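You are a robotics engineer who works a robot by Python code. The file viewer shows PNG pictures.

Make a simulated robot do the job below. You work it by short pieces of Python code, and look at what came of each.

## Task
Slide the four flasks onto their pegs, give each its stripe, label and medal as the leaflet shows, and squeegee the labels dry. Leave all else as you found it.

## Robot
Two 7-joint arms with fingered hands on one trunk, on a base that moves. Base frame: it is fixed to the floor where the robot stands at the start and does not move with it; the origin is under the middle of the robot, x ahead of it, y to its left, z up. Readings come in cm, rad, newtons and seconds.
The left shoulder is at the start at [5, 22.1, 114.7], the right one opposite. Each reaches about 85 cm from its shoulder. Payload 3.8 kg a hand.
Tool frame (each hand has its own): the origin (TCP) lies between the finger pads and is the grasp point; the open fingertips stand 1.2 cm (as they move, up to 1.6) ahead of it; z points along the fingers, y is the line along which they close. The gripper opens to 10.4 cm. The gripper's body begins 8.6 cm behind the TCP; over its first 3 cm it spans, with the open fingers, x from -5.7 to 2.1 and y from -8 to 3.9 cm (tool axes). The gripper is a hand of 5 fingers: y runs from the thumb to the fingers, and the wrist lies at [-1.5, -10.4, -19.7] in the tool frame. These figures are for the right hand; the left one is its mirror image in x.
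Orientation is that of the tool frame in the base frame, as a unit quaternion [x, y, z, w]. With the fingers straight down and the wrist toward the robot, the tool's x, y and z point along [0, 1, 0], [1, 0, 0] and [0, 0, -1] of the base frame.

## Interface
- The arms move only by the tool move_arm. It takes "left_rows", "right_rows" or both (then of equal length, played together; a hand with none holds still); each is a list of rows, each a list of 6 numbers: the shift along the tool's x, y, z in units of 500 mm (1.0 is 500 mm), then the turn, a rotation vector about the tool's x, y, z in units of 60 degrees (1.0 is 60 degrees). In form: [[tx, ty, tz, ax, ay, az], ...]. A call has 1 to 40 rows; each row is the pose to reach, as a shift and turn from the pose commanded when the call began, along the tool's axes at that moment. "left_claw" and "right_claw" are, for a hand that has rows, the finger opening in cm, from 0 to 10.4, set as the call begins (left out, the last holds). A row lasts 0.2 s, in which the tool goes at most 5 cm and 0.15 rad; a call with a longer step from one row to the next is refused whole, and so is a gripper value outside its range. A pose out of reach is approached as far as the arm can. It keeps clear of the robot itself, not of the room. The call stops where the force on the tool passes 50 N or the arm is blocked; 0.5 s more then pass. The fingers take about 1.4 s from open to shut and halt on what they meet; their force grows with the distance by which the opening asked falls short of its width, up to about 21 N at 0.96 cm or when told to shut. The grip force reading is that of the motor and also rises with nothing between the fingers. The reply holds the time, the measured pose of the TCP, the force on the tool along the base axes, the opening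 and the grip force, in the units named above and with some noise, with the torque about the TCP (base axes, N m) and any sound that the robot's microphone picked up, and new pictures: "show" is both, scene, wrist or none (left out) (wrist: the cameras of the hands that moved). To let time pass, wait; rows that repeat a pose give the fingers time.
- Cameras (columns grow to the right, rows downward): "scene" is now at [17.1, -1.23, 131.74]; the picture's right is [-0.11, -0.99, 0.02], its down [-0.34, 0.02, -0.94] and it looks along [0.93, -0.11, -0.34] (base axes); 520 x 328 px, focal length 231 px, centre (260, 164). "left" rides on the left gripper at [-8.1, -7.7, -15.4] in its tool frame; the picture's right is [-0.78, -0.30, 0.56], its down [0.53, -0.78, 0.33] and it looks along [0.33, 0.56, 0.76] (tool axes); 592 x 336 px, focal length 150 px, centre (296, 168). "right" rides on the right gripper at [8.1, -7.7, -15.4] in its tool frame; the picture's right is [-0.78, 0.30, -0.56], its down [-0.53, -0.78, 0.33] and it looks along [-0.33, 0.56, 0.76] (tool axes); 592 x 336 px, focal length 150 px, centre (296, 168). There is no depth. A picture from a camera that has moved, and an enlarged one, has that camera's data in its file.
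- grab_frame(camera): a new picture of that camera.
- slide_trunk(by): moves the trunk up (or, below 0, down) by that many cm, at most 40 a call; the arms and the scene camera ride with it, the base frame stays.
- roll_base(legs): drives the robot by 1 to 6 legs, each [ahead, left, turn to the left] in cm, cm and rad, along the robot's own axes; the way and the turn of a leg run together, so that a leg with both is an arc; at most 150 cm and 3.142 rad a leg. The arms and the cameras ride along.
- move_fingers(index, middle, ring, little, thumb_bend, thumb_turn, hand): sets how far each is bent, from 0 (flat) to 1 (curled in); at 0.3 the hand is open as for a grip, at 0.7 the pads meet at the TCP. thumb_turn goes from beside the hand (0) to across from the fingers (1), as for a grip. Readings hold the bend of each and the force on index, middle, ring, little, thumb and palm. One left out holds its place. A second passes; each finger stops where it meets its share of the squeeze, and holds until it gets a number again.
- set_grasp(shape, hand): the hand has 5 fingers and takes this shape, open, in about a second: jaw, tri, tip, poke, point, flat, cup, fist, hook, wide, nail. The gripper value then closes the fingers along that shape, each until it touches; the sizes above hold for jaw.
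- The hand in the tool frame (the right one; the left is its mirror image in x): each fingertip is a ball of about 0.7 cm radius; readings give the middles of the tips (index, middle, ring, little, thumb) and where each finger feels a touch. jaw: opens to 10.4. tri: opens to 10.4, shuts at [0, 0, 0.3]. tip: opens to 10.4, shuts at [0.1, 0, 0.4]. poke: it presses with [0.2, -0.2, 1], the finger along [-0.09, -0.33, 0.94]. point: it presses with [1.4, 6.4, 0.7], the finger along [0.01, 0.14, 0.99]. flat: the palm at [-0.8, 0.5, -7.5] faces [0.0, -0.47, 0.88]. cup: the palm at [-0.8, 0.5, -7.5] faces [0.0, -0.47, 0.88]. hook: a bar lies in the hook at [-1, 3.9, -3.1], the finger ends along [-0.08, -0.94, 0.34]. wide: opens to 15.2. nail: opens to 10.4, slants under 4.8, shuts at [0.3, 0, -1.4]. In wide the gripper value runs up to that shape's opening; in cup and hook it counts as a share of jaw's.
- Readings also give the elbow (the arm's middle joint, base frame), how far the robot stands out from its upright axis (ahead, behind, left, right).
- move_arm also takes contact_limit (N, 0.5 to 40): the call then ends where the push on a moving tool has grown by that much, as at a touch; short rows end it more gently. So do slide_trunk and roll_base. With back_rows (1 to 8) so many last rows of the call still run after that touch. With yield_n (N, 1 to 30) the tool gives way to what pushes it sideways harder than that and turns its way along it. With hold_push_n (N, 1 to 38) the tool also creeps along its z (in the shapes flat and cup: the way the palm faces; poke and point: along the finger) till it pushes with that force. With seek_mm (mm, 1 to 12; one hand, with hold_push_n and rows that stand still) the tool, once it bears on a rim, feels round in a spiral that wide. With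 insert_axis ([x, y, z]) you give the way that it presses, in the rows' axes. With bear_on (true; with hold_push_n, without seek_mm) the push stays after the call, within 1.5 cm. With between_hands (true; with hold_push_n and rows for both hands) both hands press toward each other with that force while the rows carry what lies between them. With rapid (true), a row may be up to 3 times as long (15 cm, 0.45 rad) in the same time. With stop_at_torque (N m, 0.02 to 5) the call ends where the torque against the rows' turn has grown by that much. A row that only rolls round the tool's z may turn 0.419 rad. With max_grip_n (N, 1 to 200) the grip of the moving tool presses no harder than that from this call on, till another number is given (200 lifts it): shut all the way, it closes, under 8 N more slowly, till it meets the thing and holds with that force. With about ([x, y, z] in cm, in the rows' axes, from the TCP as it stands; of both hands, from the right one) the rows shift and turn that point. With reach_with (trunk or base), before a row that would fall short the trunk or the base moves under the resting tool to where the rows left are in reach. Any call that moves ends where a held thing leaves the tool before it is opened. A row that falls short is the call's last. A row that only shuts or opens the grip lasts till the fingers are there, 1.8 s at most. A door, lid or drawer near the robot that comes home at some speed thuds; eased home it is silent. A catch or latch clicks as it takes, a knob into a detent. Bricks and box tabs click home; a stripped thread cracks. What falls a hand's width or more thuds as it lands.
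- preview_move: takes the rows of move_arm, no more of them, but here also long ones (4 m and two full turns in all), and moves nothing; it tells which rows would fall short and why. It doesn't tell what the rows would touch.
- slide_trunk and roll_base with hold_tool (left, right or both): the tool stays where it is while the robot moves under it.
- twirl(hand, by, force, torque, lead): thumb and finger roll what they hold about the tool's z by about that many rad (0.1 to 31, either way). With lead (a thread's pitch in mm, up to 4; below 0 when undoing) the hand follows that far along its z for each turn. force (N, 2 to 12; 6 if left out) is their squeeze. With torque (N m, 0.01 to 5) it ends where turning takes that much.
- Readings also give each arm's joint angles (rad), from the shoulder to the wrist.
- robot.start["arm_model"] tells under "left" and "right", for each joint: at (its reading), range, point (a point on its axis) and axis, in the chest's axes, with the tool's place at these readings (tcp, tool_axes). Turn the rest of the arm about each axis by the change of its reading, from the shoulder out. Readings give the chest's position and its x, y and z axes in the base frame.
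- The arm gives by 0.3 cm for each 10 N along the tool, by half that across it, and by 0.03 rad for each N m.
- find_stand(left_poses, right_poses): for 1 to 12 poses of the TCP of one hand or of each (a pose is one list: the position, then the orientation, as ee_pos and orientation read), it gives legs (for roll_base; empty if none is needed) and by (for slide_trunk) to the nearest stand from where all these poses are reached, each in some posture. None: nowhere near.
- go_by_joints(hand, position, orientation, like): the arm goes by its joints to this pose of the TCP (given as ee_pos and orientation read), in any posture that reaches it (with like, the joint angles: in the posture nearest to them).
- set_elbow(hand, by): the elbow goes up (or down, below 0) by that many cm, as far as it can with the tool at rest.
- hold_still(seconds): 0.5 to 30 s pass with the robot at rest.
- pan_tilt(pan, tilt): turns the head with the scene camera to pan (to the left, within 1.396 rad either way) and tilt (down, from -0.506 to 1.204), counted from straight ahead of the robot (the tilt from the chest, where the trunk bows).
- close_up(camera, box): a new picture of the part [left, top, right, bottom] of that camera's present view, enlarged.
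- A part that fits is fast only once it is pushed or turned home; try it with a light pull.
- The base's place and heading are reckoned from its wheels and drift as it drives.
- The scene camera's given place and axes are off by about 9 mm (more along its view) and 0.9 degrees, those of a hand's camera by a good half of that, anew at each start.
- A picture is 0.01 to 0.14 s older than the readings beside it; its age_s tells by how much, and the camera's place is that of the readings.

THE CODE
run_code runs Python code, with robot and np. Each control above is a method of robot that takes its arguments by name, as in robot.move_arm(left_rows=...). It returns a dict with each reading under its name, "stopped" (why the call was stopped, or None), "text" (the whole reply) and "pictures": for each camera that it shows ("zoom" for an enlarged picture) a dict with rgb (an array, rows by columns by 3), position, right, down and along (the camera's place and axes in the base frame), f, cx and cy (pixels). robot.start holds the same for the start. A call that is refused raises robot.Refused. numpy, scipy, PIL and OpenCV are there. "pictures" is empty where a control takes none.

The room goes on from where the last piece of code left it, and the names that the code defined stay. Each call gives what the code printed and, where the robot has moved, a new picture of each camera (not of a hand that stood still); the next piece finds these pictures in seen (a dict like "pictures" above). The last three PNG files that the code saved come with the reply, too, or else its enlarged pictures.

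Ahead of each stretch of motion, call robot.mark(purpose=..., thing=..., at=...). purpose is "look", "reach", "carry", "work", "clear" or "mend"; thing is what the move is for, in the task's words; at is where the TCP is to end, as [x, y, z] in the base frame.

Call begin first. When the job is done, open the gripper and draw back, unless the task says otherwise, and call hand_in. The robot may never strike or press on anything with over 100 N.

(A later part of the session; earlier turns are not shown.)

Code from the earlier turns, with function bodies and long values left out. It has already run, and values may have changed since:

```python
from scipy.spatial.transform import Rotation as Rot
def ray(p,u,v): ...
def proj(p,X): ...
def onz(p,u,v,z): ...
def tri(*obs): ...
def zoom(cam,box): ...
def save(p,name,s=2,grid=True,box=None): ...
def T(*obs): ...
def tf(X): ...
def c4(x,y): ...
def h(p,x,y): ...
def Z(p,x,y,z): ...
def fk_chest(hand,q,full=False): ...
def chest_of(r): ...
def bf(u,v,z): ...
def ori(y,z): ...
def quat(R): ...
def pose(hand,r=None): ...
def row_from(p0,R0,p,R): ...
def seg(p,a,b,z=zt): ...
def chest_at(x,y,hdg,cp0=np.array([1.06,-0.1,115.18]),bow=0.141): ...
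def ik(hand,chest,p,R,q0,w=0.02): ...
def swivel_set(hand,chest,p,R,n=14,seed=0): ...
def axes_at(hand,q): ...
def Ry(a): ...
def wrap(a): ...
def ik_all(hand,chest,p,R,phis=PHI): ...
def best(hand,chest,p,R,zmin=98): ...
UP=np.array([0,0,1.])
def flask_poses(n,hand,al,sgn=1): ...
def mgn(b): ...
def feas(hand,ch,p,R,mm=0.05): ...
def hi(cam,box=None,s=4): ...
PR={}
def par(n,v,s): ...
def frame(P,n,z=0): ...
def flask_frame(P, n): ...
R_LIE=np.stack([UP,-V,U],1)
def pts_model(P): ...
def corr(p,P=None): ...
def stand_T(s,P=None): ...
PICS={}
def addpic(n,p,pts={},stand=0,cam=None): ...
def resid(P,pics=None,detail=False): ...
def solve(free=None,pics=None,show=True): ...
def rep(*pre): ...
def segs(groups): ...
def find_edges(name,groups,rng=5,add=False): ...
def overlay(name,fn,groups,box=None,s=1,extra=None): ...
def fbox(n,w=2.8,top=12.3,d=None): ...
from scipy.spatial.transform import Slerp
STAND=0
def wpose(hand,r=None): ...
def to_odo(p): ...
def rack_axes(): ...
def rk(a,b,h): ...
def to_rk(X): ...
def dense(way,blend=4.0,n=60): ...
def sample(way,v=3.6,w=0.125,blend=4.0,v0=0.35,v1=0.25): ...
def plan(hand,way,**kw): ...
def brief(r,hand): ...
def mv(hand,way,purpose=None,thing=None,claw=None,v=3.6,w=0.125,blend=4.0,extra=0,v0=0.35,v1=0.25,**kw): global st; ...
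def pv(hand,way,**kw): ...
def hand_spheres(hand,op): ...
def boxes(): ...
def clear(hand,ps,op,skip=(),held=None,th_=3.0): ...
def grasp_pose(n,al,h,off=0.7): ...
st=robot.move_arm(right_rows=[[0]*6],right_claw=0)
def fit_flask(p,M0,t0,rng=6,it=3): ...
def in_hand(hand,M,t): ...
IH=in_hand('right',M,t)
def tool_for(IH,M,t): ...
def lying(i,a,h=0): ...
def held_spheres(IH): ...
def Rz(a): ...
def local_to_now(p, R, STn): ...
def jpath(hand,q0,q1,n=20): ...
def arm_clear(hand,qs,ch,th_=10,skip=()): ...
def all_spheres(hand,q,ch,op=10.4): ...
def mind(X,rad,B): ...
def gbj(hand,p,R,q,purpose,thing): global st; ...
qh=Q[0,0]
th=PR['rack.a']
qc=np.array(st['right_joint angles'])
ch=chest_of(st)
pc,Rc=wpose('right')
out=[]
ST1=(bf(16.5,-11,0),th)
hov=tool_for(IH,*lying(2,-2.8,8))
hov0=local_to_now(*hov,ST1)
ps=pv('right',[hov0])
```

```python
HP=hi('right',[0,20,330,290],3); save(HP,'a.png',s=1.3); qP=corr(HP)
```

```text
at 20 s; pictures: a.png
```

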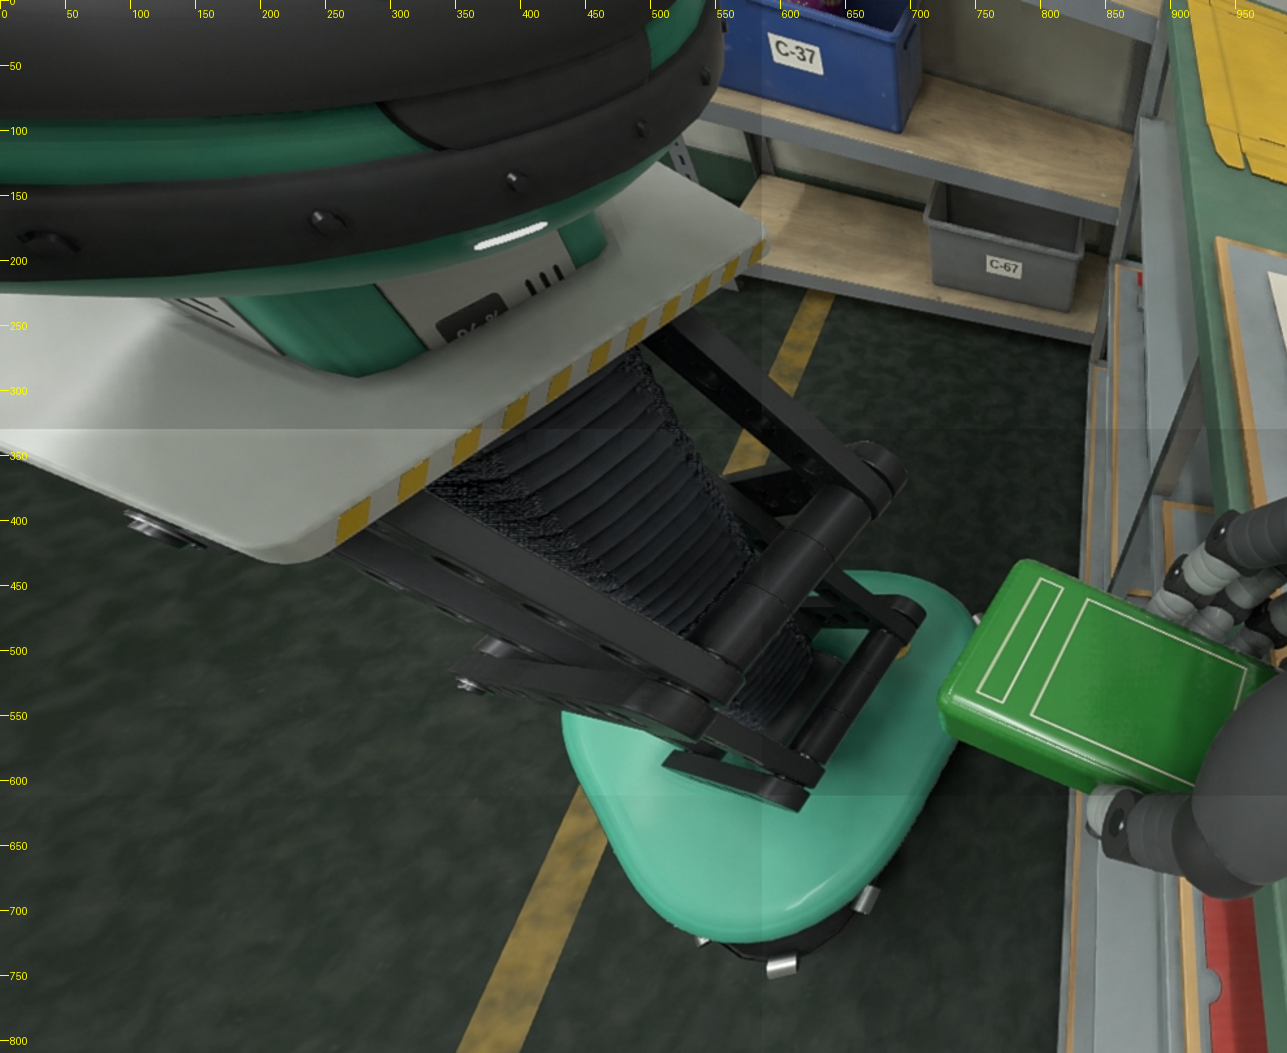

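```python
for a,b in [((285,568),(772,238)),((745,690),(908,480)),((825,775),(925,612)),((868,897),(980,620))]:
    zs_=np.arange(0,100,0.5); e=[abs(onz(qP,a[0]/1.3,a[1]/1.3,z)[1]+onz(qP,b[0]/1.3,b[1]/1.3,z)[1]) for z in zs_]; z=zs_[np.argmin(e)]
    print(onz(qP,a[0]/1.3,a[1]/1.3,z),onz(qP,b[0]/1.3,b[1]/1.3,z))
for a in [(1060,1050),(1075,700),(1090,370)]:
    print([tf(onz(qP,a[0]/1.3,a[1]/1.3,z)).round(1) for z in (0,10,20)])
print(tf(onz(qP,1283/1.3,880/1.3,87.8)),tf(onz(qP,1195/1.3,300/1.3,87.8)))
```

```text
[  6.863 -14.12   90.   ] [ 6.468 14.424 90.   ]
[17.851 -9.527 77.   ] [17.553  9.668 77.   ]
[17.876 -9.507 53.5  ] [17.307  9.611 53.5  ]
[ 24.878 -17.223  40.   ] [20.228 17.312 40.   ]
[array([ 44. , -44.2,   0. ]), array([ 42.7, -42.9,  10. ]), array([ 41.5, -41.5,  20. ])]
[array([43.8, 12.7,  0. ]), array([42.5,  9.2, 10. ]), array([41.3,  5.7, 20. ])]
[array([ 43.7, 114. ,   0. ]), array([ 42.4, 101.8,  10. ]), array([41.2, 89.7, 20. ])]
[ 43.204 -26.525  87.8  ] [41.596 18.838 87.8  ]
at 20 s; pictures: none, as the robot has not moved
```

```python
def leg_to(xy,hdg):
    x,y,a=st['robot x, y, heading']; M,t=stand_T(STAND); pw=M@np.array([x,y,0])+t; aw=a+(PR[f'st{STAND}.a'] if STAND else 0)
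    d=Rz(aw).T@(np.array([xy[0],xy[1],0])-pw); dt=hdg-aw
    k=1 if abs(dt)<1e-4 else (dt/2)/np.sin(dt/2); d=Rz(-dt/2)@d*k
    return [float(d[0]),float(d[1]),float(dt)]
lg=leg_to(ST1[0],th); print(lg)
robot.mark(purpose='carry',thing='green flask',at=[float(x) for x in hov[0].round(1)])
st=robot.roll_base(legs=[lg]); brief(st,'right'); print(st['robot x, y, heading'],tf(st['robot x, y, heading'][:2]+[0]))
STAND=1; par('st1.x',0,1.5);par('st1.y',0,1.5);par('st1.a',0,0.03)
addpic('S6',hi('scene',[20,40,500,300],3),stand=1); overlay('S6','a.png',['t0','t1','t2','t3','b0','b1','b2','b3','orange','purple','red','S0','S1','S2','S3'])
```

```text
[18.226530062010696, -8.04997505249916, 0.34640731230089533]
t=22.9 stop=None right rk=[-12.9   -4.98  11.84] F=[-0.9, -0.3, -1.0] T=[-0.01, -0.02, 0.0] w=4.79 gf=20.9 ff=[10.8, 5.3, 2.7, 1.7, 20.7, 0.0] el=[ 40. -53. 125.] q=[-0.855, 2.316, 0.955, 1.824, 2.648, -1.115, -0.897]
   | right_touch: [[0.62, 2.74, 0.44], [-1.07, 2.82, 0.4], [-2.67, 2.81, 0.0], [-4.33, 2.7, -1.19], [-0.01, -3.01, 0.27]]
[18.72, -4.72, 0.342] [ 15.995 -10.811   0.   ]
at 23 s; pictures: scene, right, left, a.png
```

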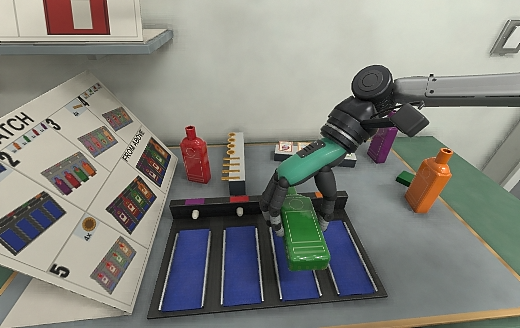

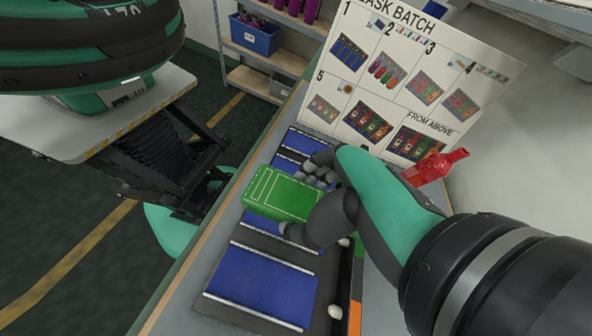

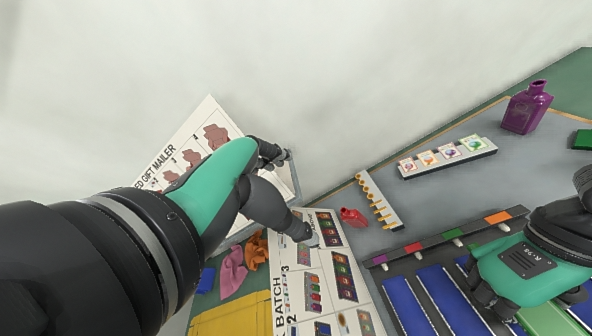

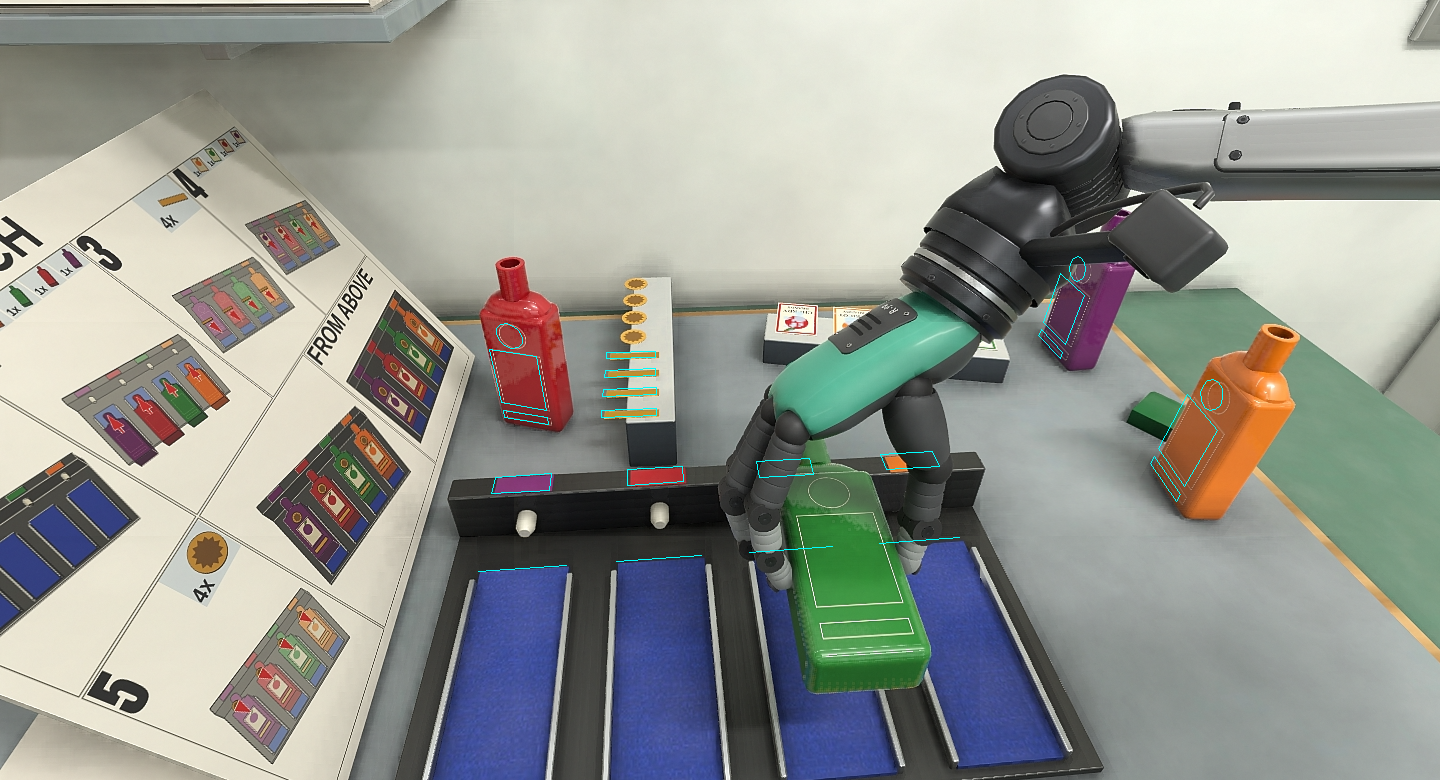

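```python
addpic('R3',hi('right',[190,110,480,336],4),stand=1); addpic('L2',hi('left',[330,70,560,336],4),stand=1)
for rr in (6,3):
    print(find_edges('S6',['t0','t1','b0','b1','orange','red','S0','S1','S2','S3'],rr),find_edges('R3',['b3','t3','red'],rr),find_edges('L2',['t0','t1','t2','t3','b0','b1','purple','S0','S1','S2','S3'],rr))
    solve(free=['st1'],pics=['S6','R3','L2'])
solve(show=False); rep('st1','scene','right','left','z0','rack'); U,V,RO=rack_axes()
def cur_flask(IH,hand='right'):
    p,R=wpose(hand); return R@IH[0],p+R@IH[1]
def show_flask(M,t): print('flask bottom',to_rk(t).round(2),'mouth',to_rk(t+M[:,2]*PR['f.H']).round(2),'rot(deg) about U,V,Z',np.degrees(np.stack([U,V,UP])@Rot.from_matrix(M@lying(0,0)[0].T).as_rotvec()).round(1))
show_flask(*cur_flask(IH))
Ms,ts=fit_flask(PICS['S6'],*cur_flask(IH)); show_flask(Ms,ts)
Mr,tr=fit_flask(PICS['R3'],*cur_flask(IH)); show_flask(Mr,tr)
overlay('R3','a.png',['b3','t3','t2','b2','red'])
```

```text
90 15 73
S6_e (90, 1.62)
R3_e (15, 1.81)
L2_e (73, 1.63)
92 12 79
S6_e (92, 1.13)
R3_e (12, 1.45)
L2_e (79, 1.22)
scene.tx=-0.252±0.055; scene.rx=0.000±0.000; scene.ty=-0.771±0.036; scene.ry=-0.009±0.001; scene.tz=0.347±0.018; scene.rz=-0.003±0.000; left.tx=0.113±0.042; left.rx=0.002±0.001; left.ty=0.614±0.033; left.ry=0.008±0.001; left.tz=-0.951±0.034; left.rz=-0.001±0.001; right.tx=0.161±0.045; right.rx=0.004±0.001; right.ty=-0.327±0.041; right.ry=-0.008±0.001; right.tz=-0.008±0.027; right.rz=0.001±0.001; z0=87.995±0.091; rack.x=69.452±0.048; rack.y=8.227±0.038; rack.a=0.346±0.001; st1.x=0.002±0.027; st1.y=0.242±0.016; st1.a=-0.001±0.001
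flask bottom [-18.6   -4.71  11.01] mouth [-2.84 -4.83 10.99] rot(deg) about U,V,Z [ 0.3  0.1 -0.4]
fit 34 rms 0.06
flask bottom [-18.62  -4.66  10.97] mouth [-2.86 -4.98 10.93] rot(deg) about U,V,Z [ 0.5  0.1 -1.1]
fit 25 rms 0.06
flask bottom [-18.64  -4.75  10.95] mouth [-2.88 -5.   10.91] rot(deg) about U,V,Z [ 0.2  0.2 -0.9]
at 23 s; pictures: fit.png, a.png
```

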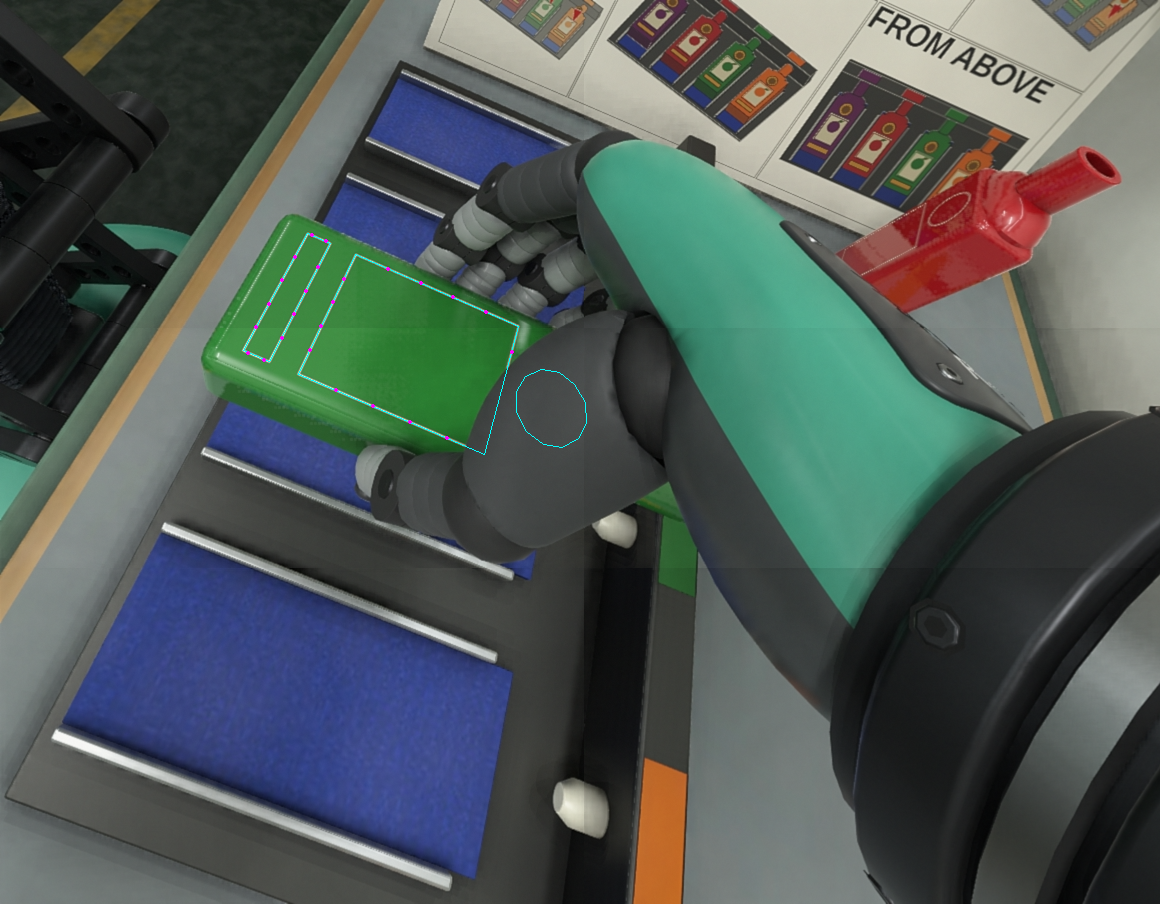

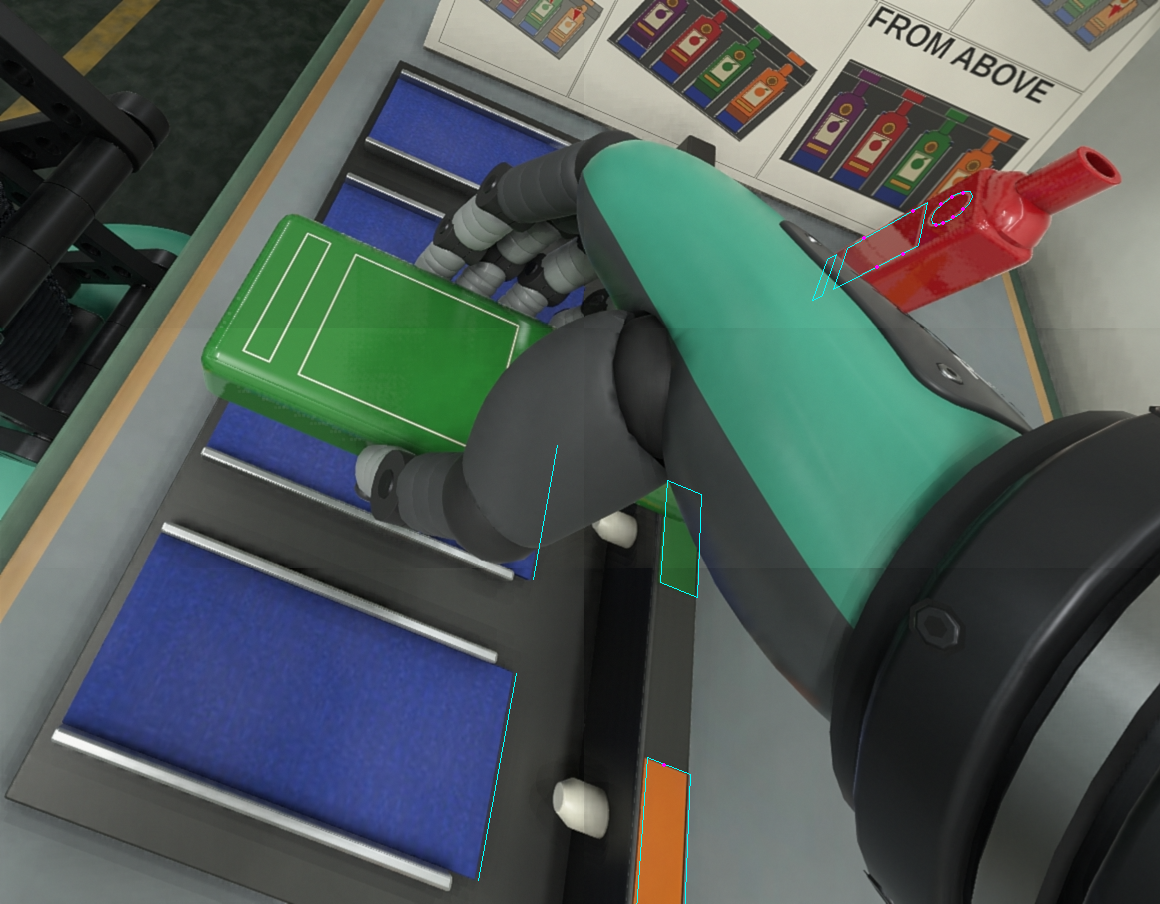

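```python
def stand_T(s,P=None):
    P=P or PR
    if not s: return np.eye(3),np.zeros(3)
    M=Rot.from_rotvec([P[f'st{s}.rx'],P[f'st{s}.ry'],P[f'st{s}.a']]).as_matrix(); c0=np.array([65,0,90.])
    return M,c0-M@c0+np.array([P[f'st{s}.x'],P[f'st{s}.y'],P[f'st{s}.z']])
def new_stand(s):
    for k,sg in (('x',1.5),('y',1.5),('a',0.03),('z',0.3),('rx',0.004),('ry',0.004)): par(f'st{s}.{k}',PR.get(f'st{s}.{k}',PR.get(f'st{s-1}.{k}',0) if k in 'xya' else 0),sg)
new_stand(1)
PICS['R3']['pts']={'bBL3':(512,673),'bBR3':(475,879),'bBR2':(531,580),'bFR3':(62,722),'rFR3':(55,737),'rBR3':(449,882),'rFL3':(164,527),'rBL3':(495,656),'rFR2':(204,453),'rBR2':(512,575),'peg3':(559,797),'tFL3':(644,759),'tBL3':(687,773),'tFR2':(659,581),'tBR2':(694,596),'plFR':(7,795),'plFL':(401,61),'red.mouth':(1098,165),'rFR0':(367,142),'rFL0':(401,73),'rFL1':(348,177)}
for rr in (5,3):
    solve(show=False)
    print(find_edges('S6',['t0','t1','b0','b1','orange','red','S0','S1','S2','S3'],rr),find_edges('R3',['b3','t3','red'],rr),find_edges('L2',['t0','t1','t2','t3','b0','b1','purple','S0','S1','S2','S3'],rr))
solve(); rep('st1','scene','right','left','z0','rack','r.','f.'); U,V,RO=rack_axes()
```

```text
99 31 89
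99 30 85
S3 ({}, 0.98)
S3_e (143, 0.21)
S2 ({}, 0.56)
S2_e (28, 0.43)
L0 ({}, 1.1)
L0_e (105, 0.3)
R0 ({'peg3': [0.4, 4.5], 'peg2': [-0.8, 3.6], 'green.lTR': [-1.2, 4.6]}, 1.6)
R0_e (23, 0.34)
S1a ({}, 0.36)
S1a_e (41, 0.25)
S1b ({}, 0.82)
R1 ({}, 1.44)
R1b ({}, 0.48)
R1b_e (36, 0.23)
L1 ({'LFR3': [-1.5, 5.6], 'LBL3': [0.7, -3.6]}, 1.75)
L1_e (116, 0.31)
S5_e (183, 0.21)
S6_e (99, 0.55)
R3 ({'rFR0': [0.5, -4.4], 'rFL0': [2.1, -3.5]}, 1.53)
R3_e (30, 0.41)
L2_e (85, 0.53)
scene.tx=-0.230±0.051; scene.rx=-0.000±0.001; scene.ty=-0.762±0.035; scene.ry=-0.010±0.001; scene.tz=0.388±0.015; scene.rz=-0.004±0.000; left.tx=0.129±0.038; left.rx=0.001±0.001; left.ty=0.580±0.030; left.ry=0.007±0.001; left.tz=-0.909±0.026; left.rz=-0.000±0.000; right.tx=0.060±0.032; right.rx=0.004±0.001; right.ty=-0.378±0.033; right.ry=-0.005±0.001; right.tz=-0.005±0.017; right.rz=-0.000±0.001; z0=87.980±0.090; rack.x=69.525±0.031; rack.y=8.282±0.033; rack.a=0.346±0.001; r.pitch=9.477±0.006; r.tw=2.003±0.006; r.wt=1.625±0.012; r.hw=4.984±0.090; r.af=3.582±0.018; r.an=18.723±0.047; r.bw=3.012±0.016; r.hb=1.156±0.091; r.rf=4.648±0.034; r.rn=18.660±0.027; r.rb=3.250±0.011; r.hr=1.658±0.093; r.pl=1.763±0.058; r.hp=2.892±0.104; r.pn=19.269±0.042; r.pw=19.401±0.032; r.ph=0.661±0.102; f.d=1.571±0.045; f.lw=2.103±0.005; f.l0=2.714±0.089; f.l1=8.380±0.089; f.sw=2.101±0.007; f.s0=1.061±0.089; f.s1=1.844±0.089; f.mc=10.008±0.089; f.mr=1.136±0.006; f.H=15.731±0.094; f.w=3.000±1.000; st1.x=0.182±0.025; st1.y=0.251±0.014; st1.a=0.004±0.001; st1.z=-0.069±0.027; st1.rx=-0.002±0.001; st1.ry=-0.004±0.001
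at 23 s; pictures: none, as the robot has not moved
```

```python
Mr,tr=fit_flask(PICS['R3'],*cur_flask(IH)); show_flask(Mr,tr); IH=in_hand('right',Mr,tr)
mv('right',[tool_for(IH,*lying(2,-2.6,0.5))],'carry','green flask',v=2.5)
show_flask(*cur_flask(IH))
mv('right',[tool_for(IH,*lying(2,-2.6,-0.4))],v=0.15,v0=1,v1=1,contact_limit=2.5)
show_flask(*cur_flask(IH))
P_=dict(hi('right',[200,130,480,336],4),stand=STAND); Mr,tr=fit_flask(P_,*cur_flask(IH)); show_flask(Mr,tr)
P2=dict(hi('scene',[240,170,380,310],6),stand=STAND); Ms,ts=fit_flask(P2,*cur_flask(IH)); show_flask(Ms,ts); save(P_,'a.png',s=1)
```

```text
fit 25 rms 0.05
flask bottom [-18.62  -4.81  10.88] mouth [-2.89 -4.99 10.92] rot(deg) about U,V,Z [ 0.2 -0.2 -0.7]
t=24.3 stop=None right rk=[-12.26  -4.64   4.16] F=[-0.1, -0.2, -1.6] T=[-0.02, -0.04, 0.0] w=4.79 gf=21.2 ff=[10.8, 5.4, 2.8, 1.6, 20.7, 0.0] el=[ 42. -52. 123.] q=[-1.005, 2.347, 0.916, 1.803, 2.595, -1.002, -0.991]
   | right_touch: [[0.59, 2.82, 0.42], [-1.06, 2.86, 0.39], [-2.7, 2.83, -0.05], [-4.33, 2.71, -1.15], [0.0, -3.06, 0.28]]
   | right joints allow a turn about the tool's z of: [0.873, -0.698]
   rows 5 err [-0.07 -0.03  0.02] [-0.001 -0.002 -0.005]
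flask bottom [-18.4   -4.75   3.4 ] mouth [-2.67 -4.82  3.43] rot(deg) about U,V,Z [-0.1 -0.1 -0.3]
t=26.3 stop=stopped in row 7 (right hand): the force on the tool changed by as much as was asked; the commanded pose now lies on the row's line, as far along as the tool got right rk=[-12.17  -4.58   3.46] F=[0.0, -1.3, -0.7] T=[-0.04, 0.01, -0.01] w=4.77 gf=20.4 ff=[10.9, 5.4, 2.4, 1.1, 19.8, 0.1] el=[ 42. -52. 122.] q=[-1.025, 2.358, 0.918, 1.791, 2.592, -0.998, -1.005]
   | right_touch: [[0.64, 2.83, 0.32], [-1.09, 2.75, 0.43], [-2.62, 2.76, 0.04], [-4.21, 2.7, -1.17], [0.14, -3.01, 0.25]]
   | right joints allow a turn about the tool's z of: [0.873, -0.524]
   | stopped in row 7 (right hand): the force on the tool changed by as much as was asked; the commanded pose now lies on the row's line, as far along as the tool got
   rows 7 err [0.02 0.03 0.22] [0.    0.    0.005]
flask bottom [-18.31  -4.74   2.72] mouth [-2.58 -4.66  2.71] rot(deg) about U,V,Z [0.  0.  0.3]
fit 25 rms 0.06
flask bottom [-18.39  -4.64   2.67] mouth [-2.65 -4.78  2.75] rot(deg) about U,V,Z [-0.2 -0.3 -0.5]
fit 40 rms 0.11
flask bottom [-18.25  -4.61   2.71] mouth [-2.52 -4.79  2.73] rot(deg) about U,V,Z [-0.1 -0.1 -0.7]
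at 26 s; pictures: scene, right, fit.png, a.png
```

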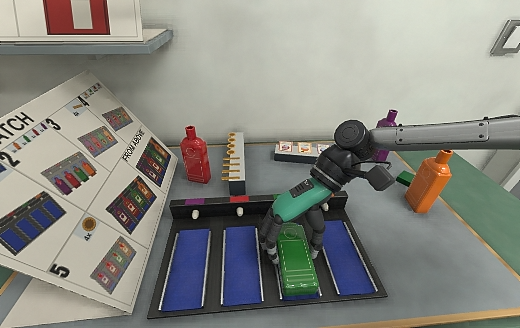

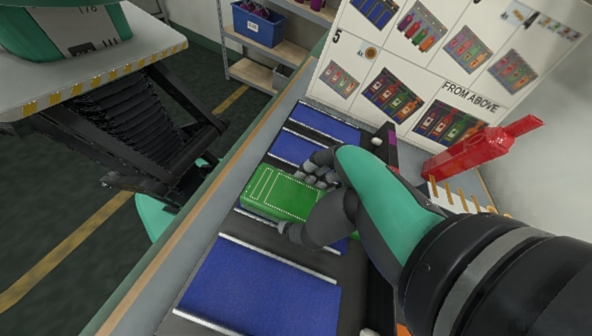

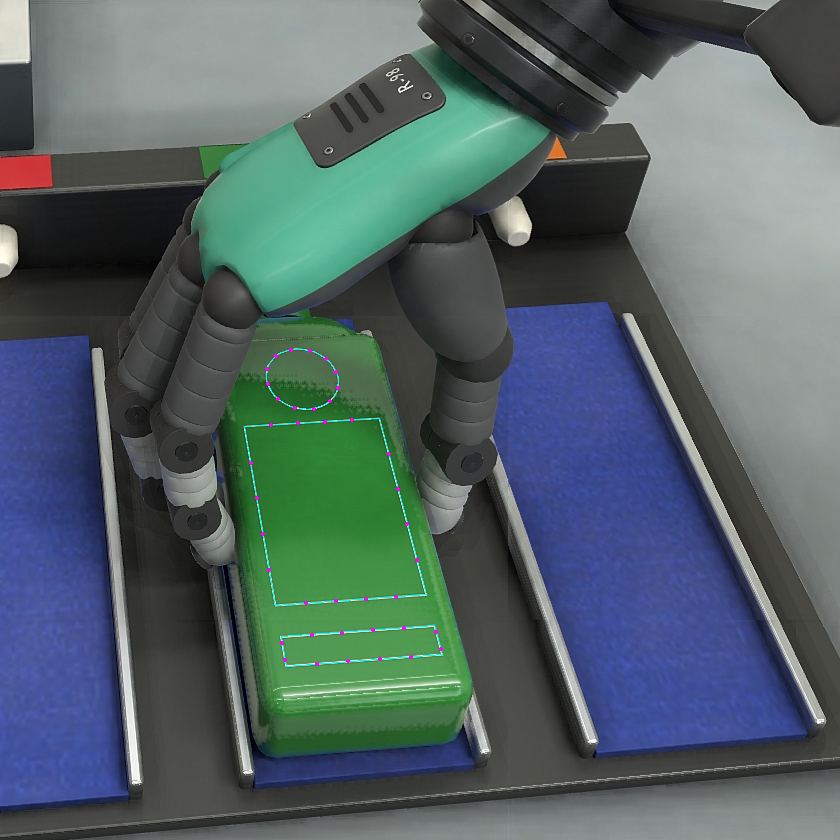

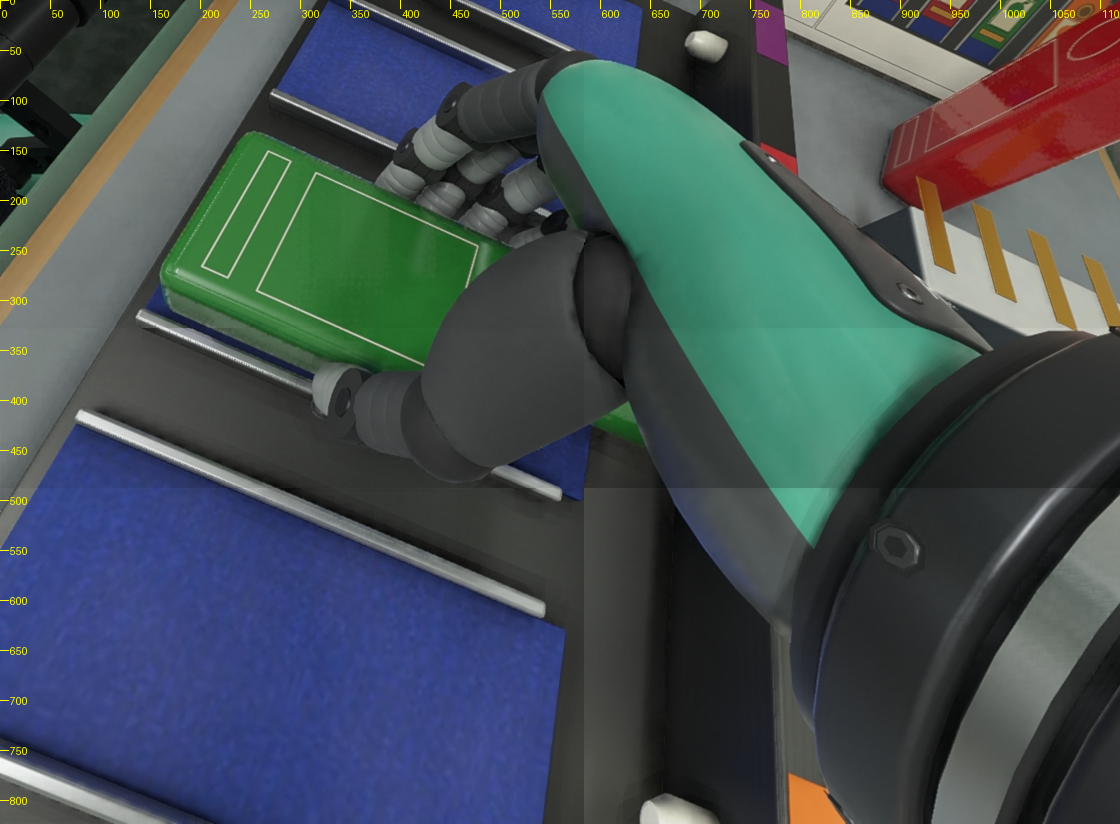

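```python
p,R=wpose('right')
mv('right',[(p+U*2.95+UP*0.06,R)],'work','green flask onto its peg',v=0.35,v0=1,v1=0.5,contact_limit=8)
P_=dict(hi('right',[200,130,480,336],4),stand=STAND); Mr,tr=fit_flask(P_,*cur_flask(IH)); show_flask(Mr,tr)
save(hi('left',[400,190,592,336],5),'a.png',s=1)
```

```text
t=29.1 stop=stopped in row 9 (right hand): the force on the tool changed by as much as was asked; the commanded pose now lies on the row's line, as far along as the tool got right rk=[-9.72 -4.61  3.46] F=[-3.4, -1.5, -1.4] T=[-0.05, 0.0, -0.02] w=4.76 gf=21.1 ff=[10.3, 4.9, 2.6, 2.5, 20.7, 0.0] el=[ 43. -50. 122.] q=[-1.072, 2.416, 0.948, 1.663, 2.623, -1.058, -1.045]
   | right_touch: [[0.68, 2.85, 0.44], [-1.06, 2.81, 0.44], [-2.66, 2.7, -0.07], [-4.28, 2.66, -1.19], [0.05, -2.98, 0.28]]
   | right joints allow a turn about the tool's z of: [0.873, -0.349]
   | stopped in row 9 (right hand): the force on the tool changed by as much as was asked; the commanded pose now lies on the row's line, as far along as the tool got
   rows 9 err [-0.5  -0.04 -0.06] [0.    0.004 0.006]
fit 26 rms 0.08
flask bottom [-15.91  -4.65   2.67] mouth [-0.18 -4.79  2.74] rot(deg) about U,V,Z [-0.3 -0.3 -0.5]
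at 29 s; pictures: scene, right, fit.png, a.png
```

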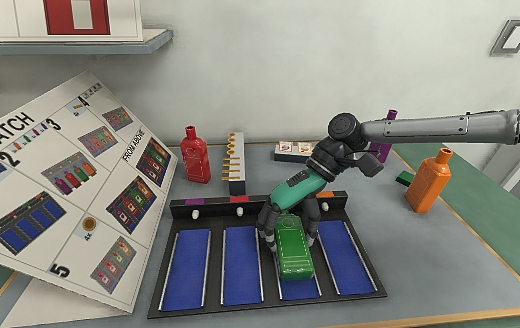

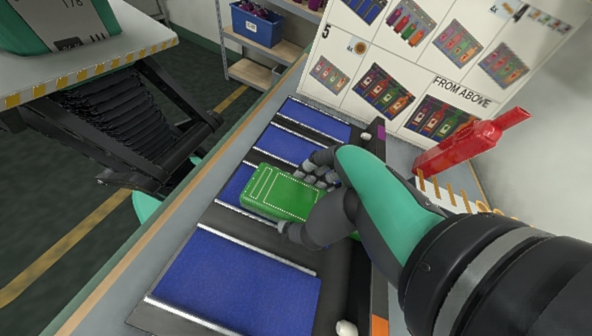

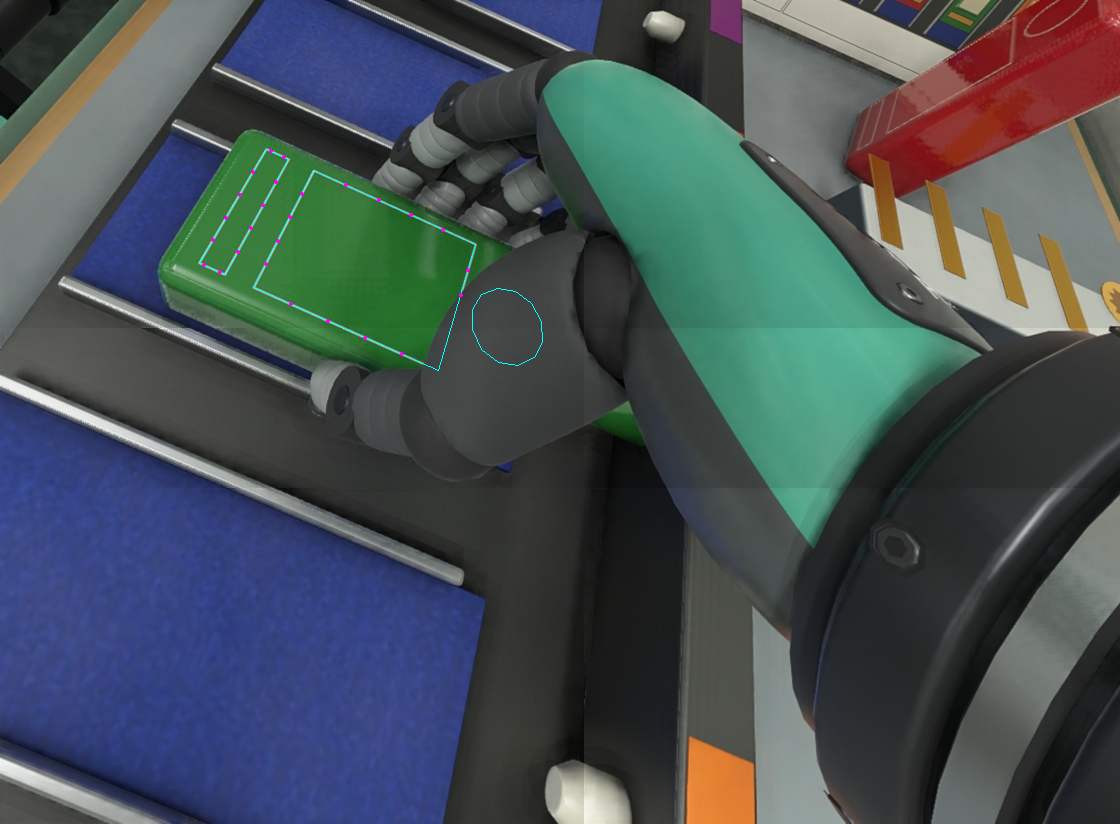

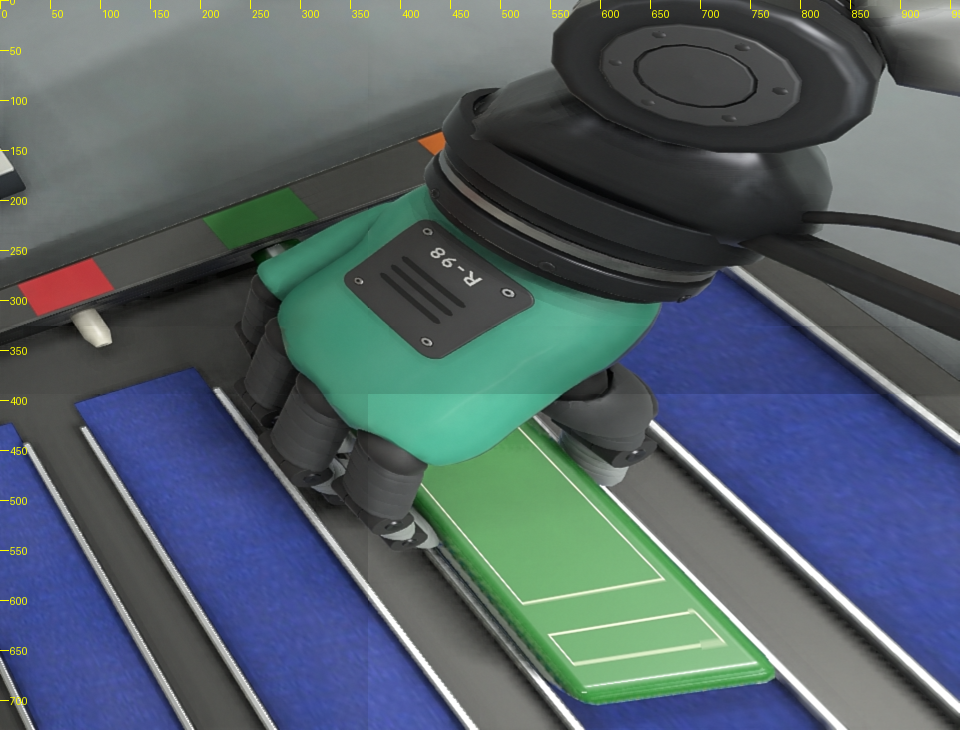

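```python
save(zoom('right',[310,205,409,261]),'a.png',s=2)
M,t=cur_flask(IH)
def set_lying(n,M,t):
    rv=Rot.from_matrix(M@R_LIE.T).as_rotvec(); OBST[n]=(M.copy(),t.copy())
OBST={}
_boxes=boxes
def boxes():
    B=_boxes()
    for n,(Mf,tf_) in OBST.items():
        B[n]=(Mf,tf_+Mf@[0,0,6.5],np.array([1.62,2.8,6.5])); B[n+'neck']=(Mf,tf_+Mf@[0,0,14.5],np.array([1.05,1.05,1.55]))
    return B
set_lying('green',Mr,tr)
pg,Rg=grasp_pose('orange',28,7.0); p,R=wpose('right'); print(to_rk(pg),to_rk(p))
def slerp(Ra,Rb,s): return Slerp([0,1],Rot.from_matrix([Ra,Rb]))(s).as_matrix()
pre=pg-Rg[:,2]*5
way=[(p+UP*5,R,2),(pg-Rg[:,2]*12+UP*4,slerp(R,Rg,0.85),7),(pre,Rg)]
ps=pv('right',way); clear('right',ps,7.2,th_=5); clear('right',sample([(pre,Rg),(pg,Rg)]),7.6,th_=5)
ps=pv('right',way+[(pg,Rg)])
def chest_w():
    c,R=chest_of(st); M,t=stand_T(STAND); return M@c+t,M@R
print(feas('right',chest_w(),pg,Rg))
```

```text
[  0.564 -36.72    7.   ] [-9.724 -4.613  3.458]
21 rows: every row is in reach
clearance {'table': (3.4, 0, [-2.8, 4.4, 0.0]), 'rackwall': (3.5, 20, [8.6, -8.3, -16.4]), 'beds': (1.6, 0, [-2.8, 4.4, 0.0]), 'green': (0.7, 0, [0.0, -4.4, 0.3]), 'greenneck': (3.7, 0, [-4.3, 4.4, -1.6]), 'orange': (1.9, 20, [-2.8, 4.4, 0.0]), 'orangeneck': (3.6, 20, [-2.8, 4.4, 0.0])}
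clearance {'rackwall': (2.7, 2, [8.6, -8.3, -16.4]), 'beds': (2.3, 2, [8.6, -8.3, -16.4]), 'orange': (0.9, 2, [0.0, -4.6, 0.3]), 'orangeneck': (2.8, 1, [-4.3, 4.6, -1.6]), 'table': (4.1, 2, [8.6, -8.3, -16.4])}
22 rows: every row is in reach
k0 [-20,120] best 0.52@10 q=[ 0.5  0.2 -0.1  1.9 -0.8 -1.5 -0.5] el=[ 33. -38.  88.]
     k1 [-20,30] best 0.41@0 q=[0.4 0.  0.  1.9 2.3 1.4 2.6] el=[ 33. -34.  87.]
     k1 [95,120] best 0.24@110 q=[ 2.   1.  -2.2  1.9 -2.6  1.7 -2.3] el=[ 39. -56. 119.]
     k2 [115,135] best 0.24@125 q=[-0.9  2.3  0.6  1.9  0.7 -1.6  1. ] el=[ 40. -53. 124.]
     k3 [115,135] best 0.24@125 q=[-0.9  2.3  0.6  1.9 -2.4  1.6 -2.2] el=[ 40. -53. 124.]
at 29 s; pictures: scene, a.png
```

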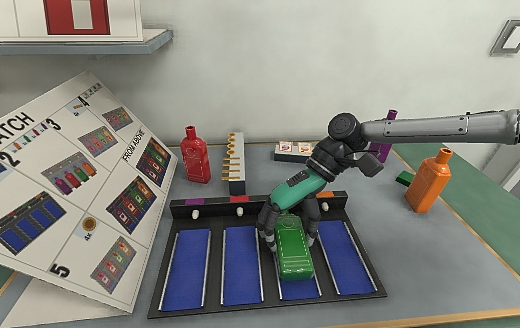

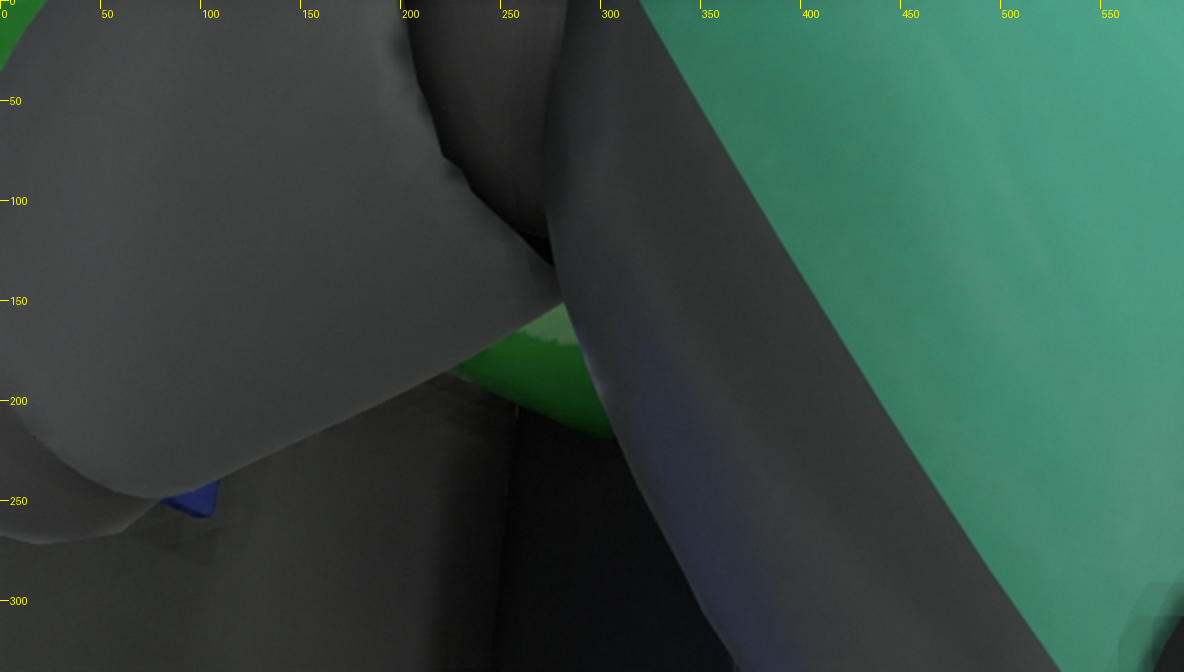

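```python
def claw(hand,wd,purpose=None,thing=None,**kw):
    global st
    if purpose: robot.mark(purpose=purpose,thing=thing,at=st[hand+'_ee_pos'])
    st=robot.move_arm(**{hand+'_rows':[[0]*6],hand+'_claw':float(wd)},**kw); brief(st,hand)
claw('right',7.6,'clear','green flask')
pg,Rg=grasp_pose('orange',30,7.2,0.8); p,R=wpose('right'); pre=pg-Rg[:,2]*5
way=[(p+UP*5,R,2),(pg-Rg[:,2]*12+UP*4,slerp(R,Rg,0.85),7),(pre,Rg)]
ps=pv('right',way); clear('right',ps,7.6,th_=4)
mv('right',way,'reach','orange flask')
addpic('R4',hi('right',[190,90,400,300],4),stand=1)
M0,t0=flask_frame(PR,'orange'); M,t=fit_flask(PICS['R4'],M0,t0); print(M0.T@(t-t0),Rot.from_matrix(M0.T@M).as_rotvec())
```

```text
t=30.4 stop=None right rk=[-9.6  -4.62  3.47] F=[0.3, 0.4, -0.5] T=[-0.02, 0.0, 0.01] w=7.53 gf=0.0 ff=[0.1, 0.0, 0.0, 0.0, 0.1, 0.1] el=[ 43. -50. 122.] q=[-1.065, 2.409, 0.946, 1.67, 2.618, -1.047, -1.04]
   | left_mean force: [-0.04, -0.18, 0.07]
   | right_mean force: [-1.16, -0.31, -0.42]
   | right joints allow a turn about the tool's z of: [0.873, -0.349]
20 rows: every row is in reach
clearance {'table': (3.5, 0, [-2.8, 4.6, 0.0]), 'rackwall': (3.9, 0, [-4.3, 5.4, -3.6]), 'beds': (1.7, 0, [-2.8, 4.6, 0.0]), 'green': (0.9, 0, [0.0, -4.6, 0.3]), 'greenneck': (3.8, 0, [-4.3, 4.6, -1.6]), 'orange': (1.9, 19, [-2.8, 4.6, 0.0]), 'orangeneck': (3.7, 19, [-2.8, 4.6, 0.0])}
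t=35.0 stop=None right rk=[  1.45 -32.26   9.72] F=[0.1, -1.0, 0.2] T=[0.03, 0.01, 0.0] w=7.51 gf=0.1 ff=[0.0, 0.0, 0.0, 0.0, 0.1, 0.0] el=[ 41. -50. 126.] q=[-0.827, 2.431, 0.66, 1.915, 0.829, -1.587, 0.976]
   | right joints allow a turn about the tool's z of: [0.698, -1.92]
   rows 20 err [0.33 0.06 0.02] [-0.005  0.005  0.002]
fit 40 rms 0.1
[-0.029 -0.096  0.04 ] [-0.003  0.004  0.   ]
at 35 s; pictures: scene, right, fit.png
```

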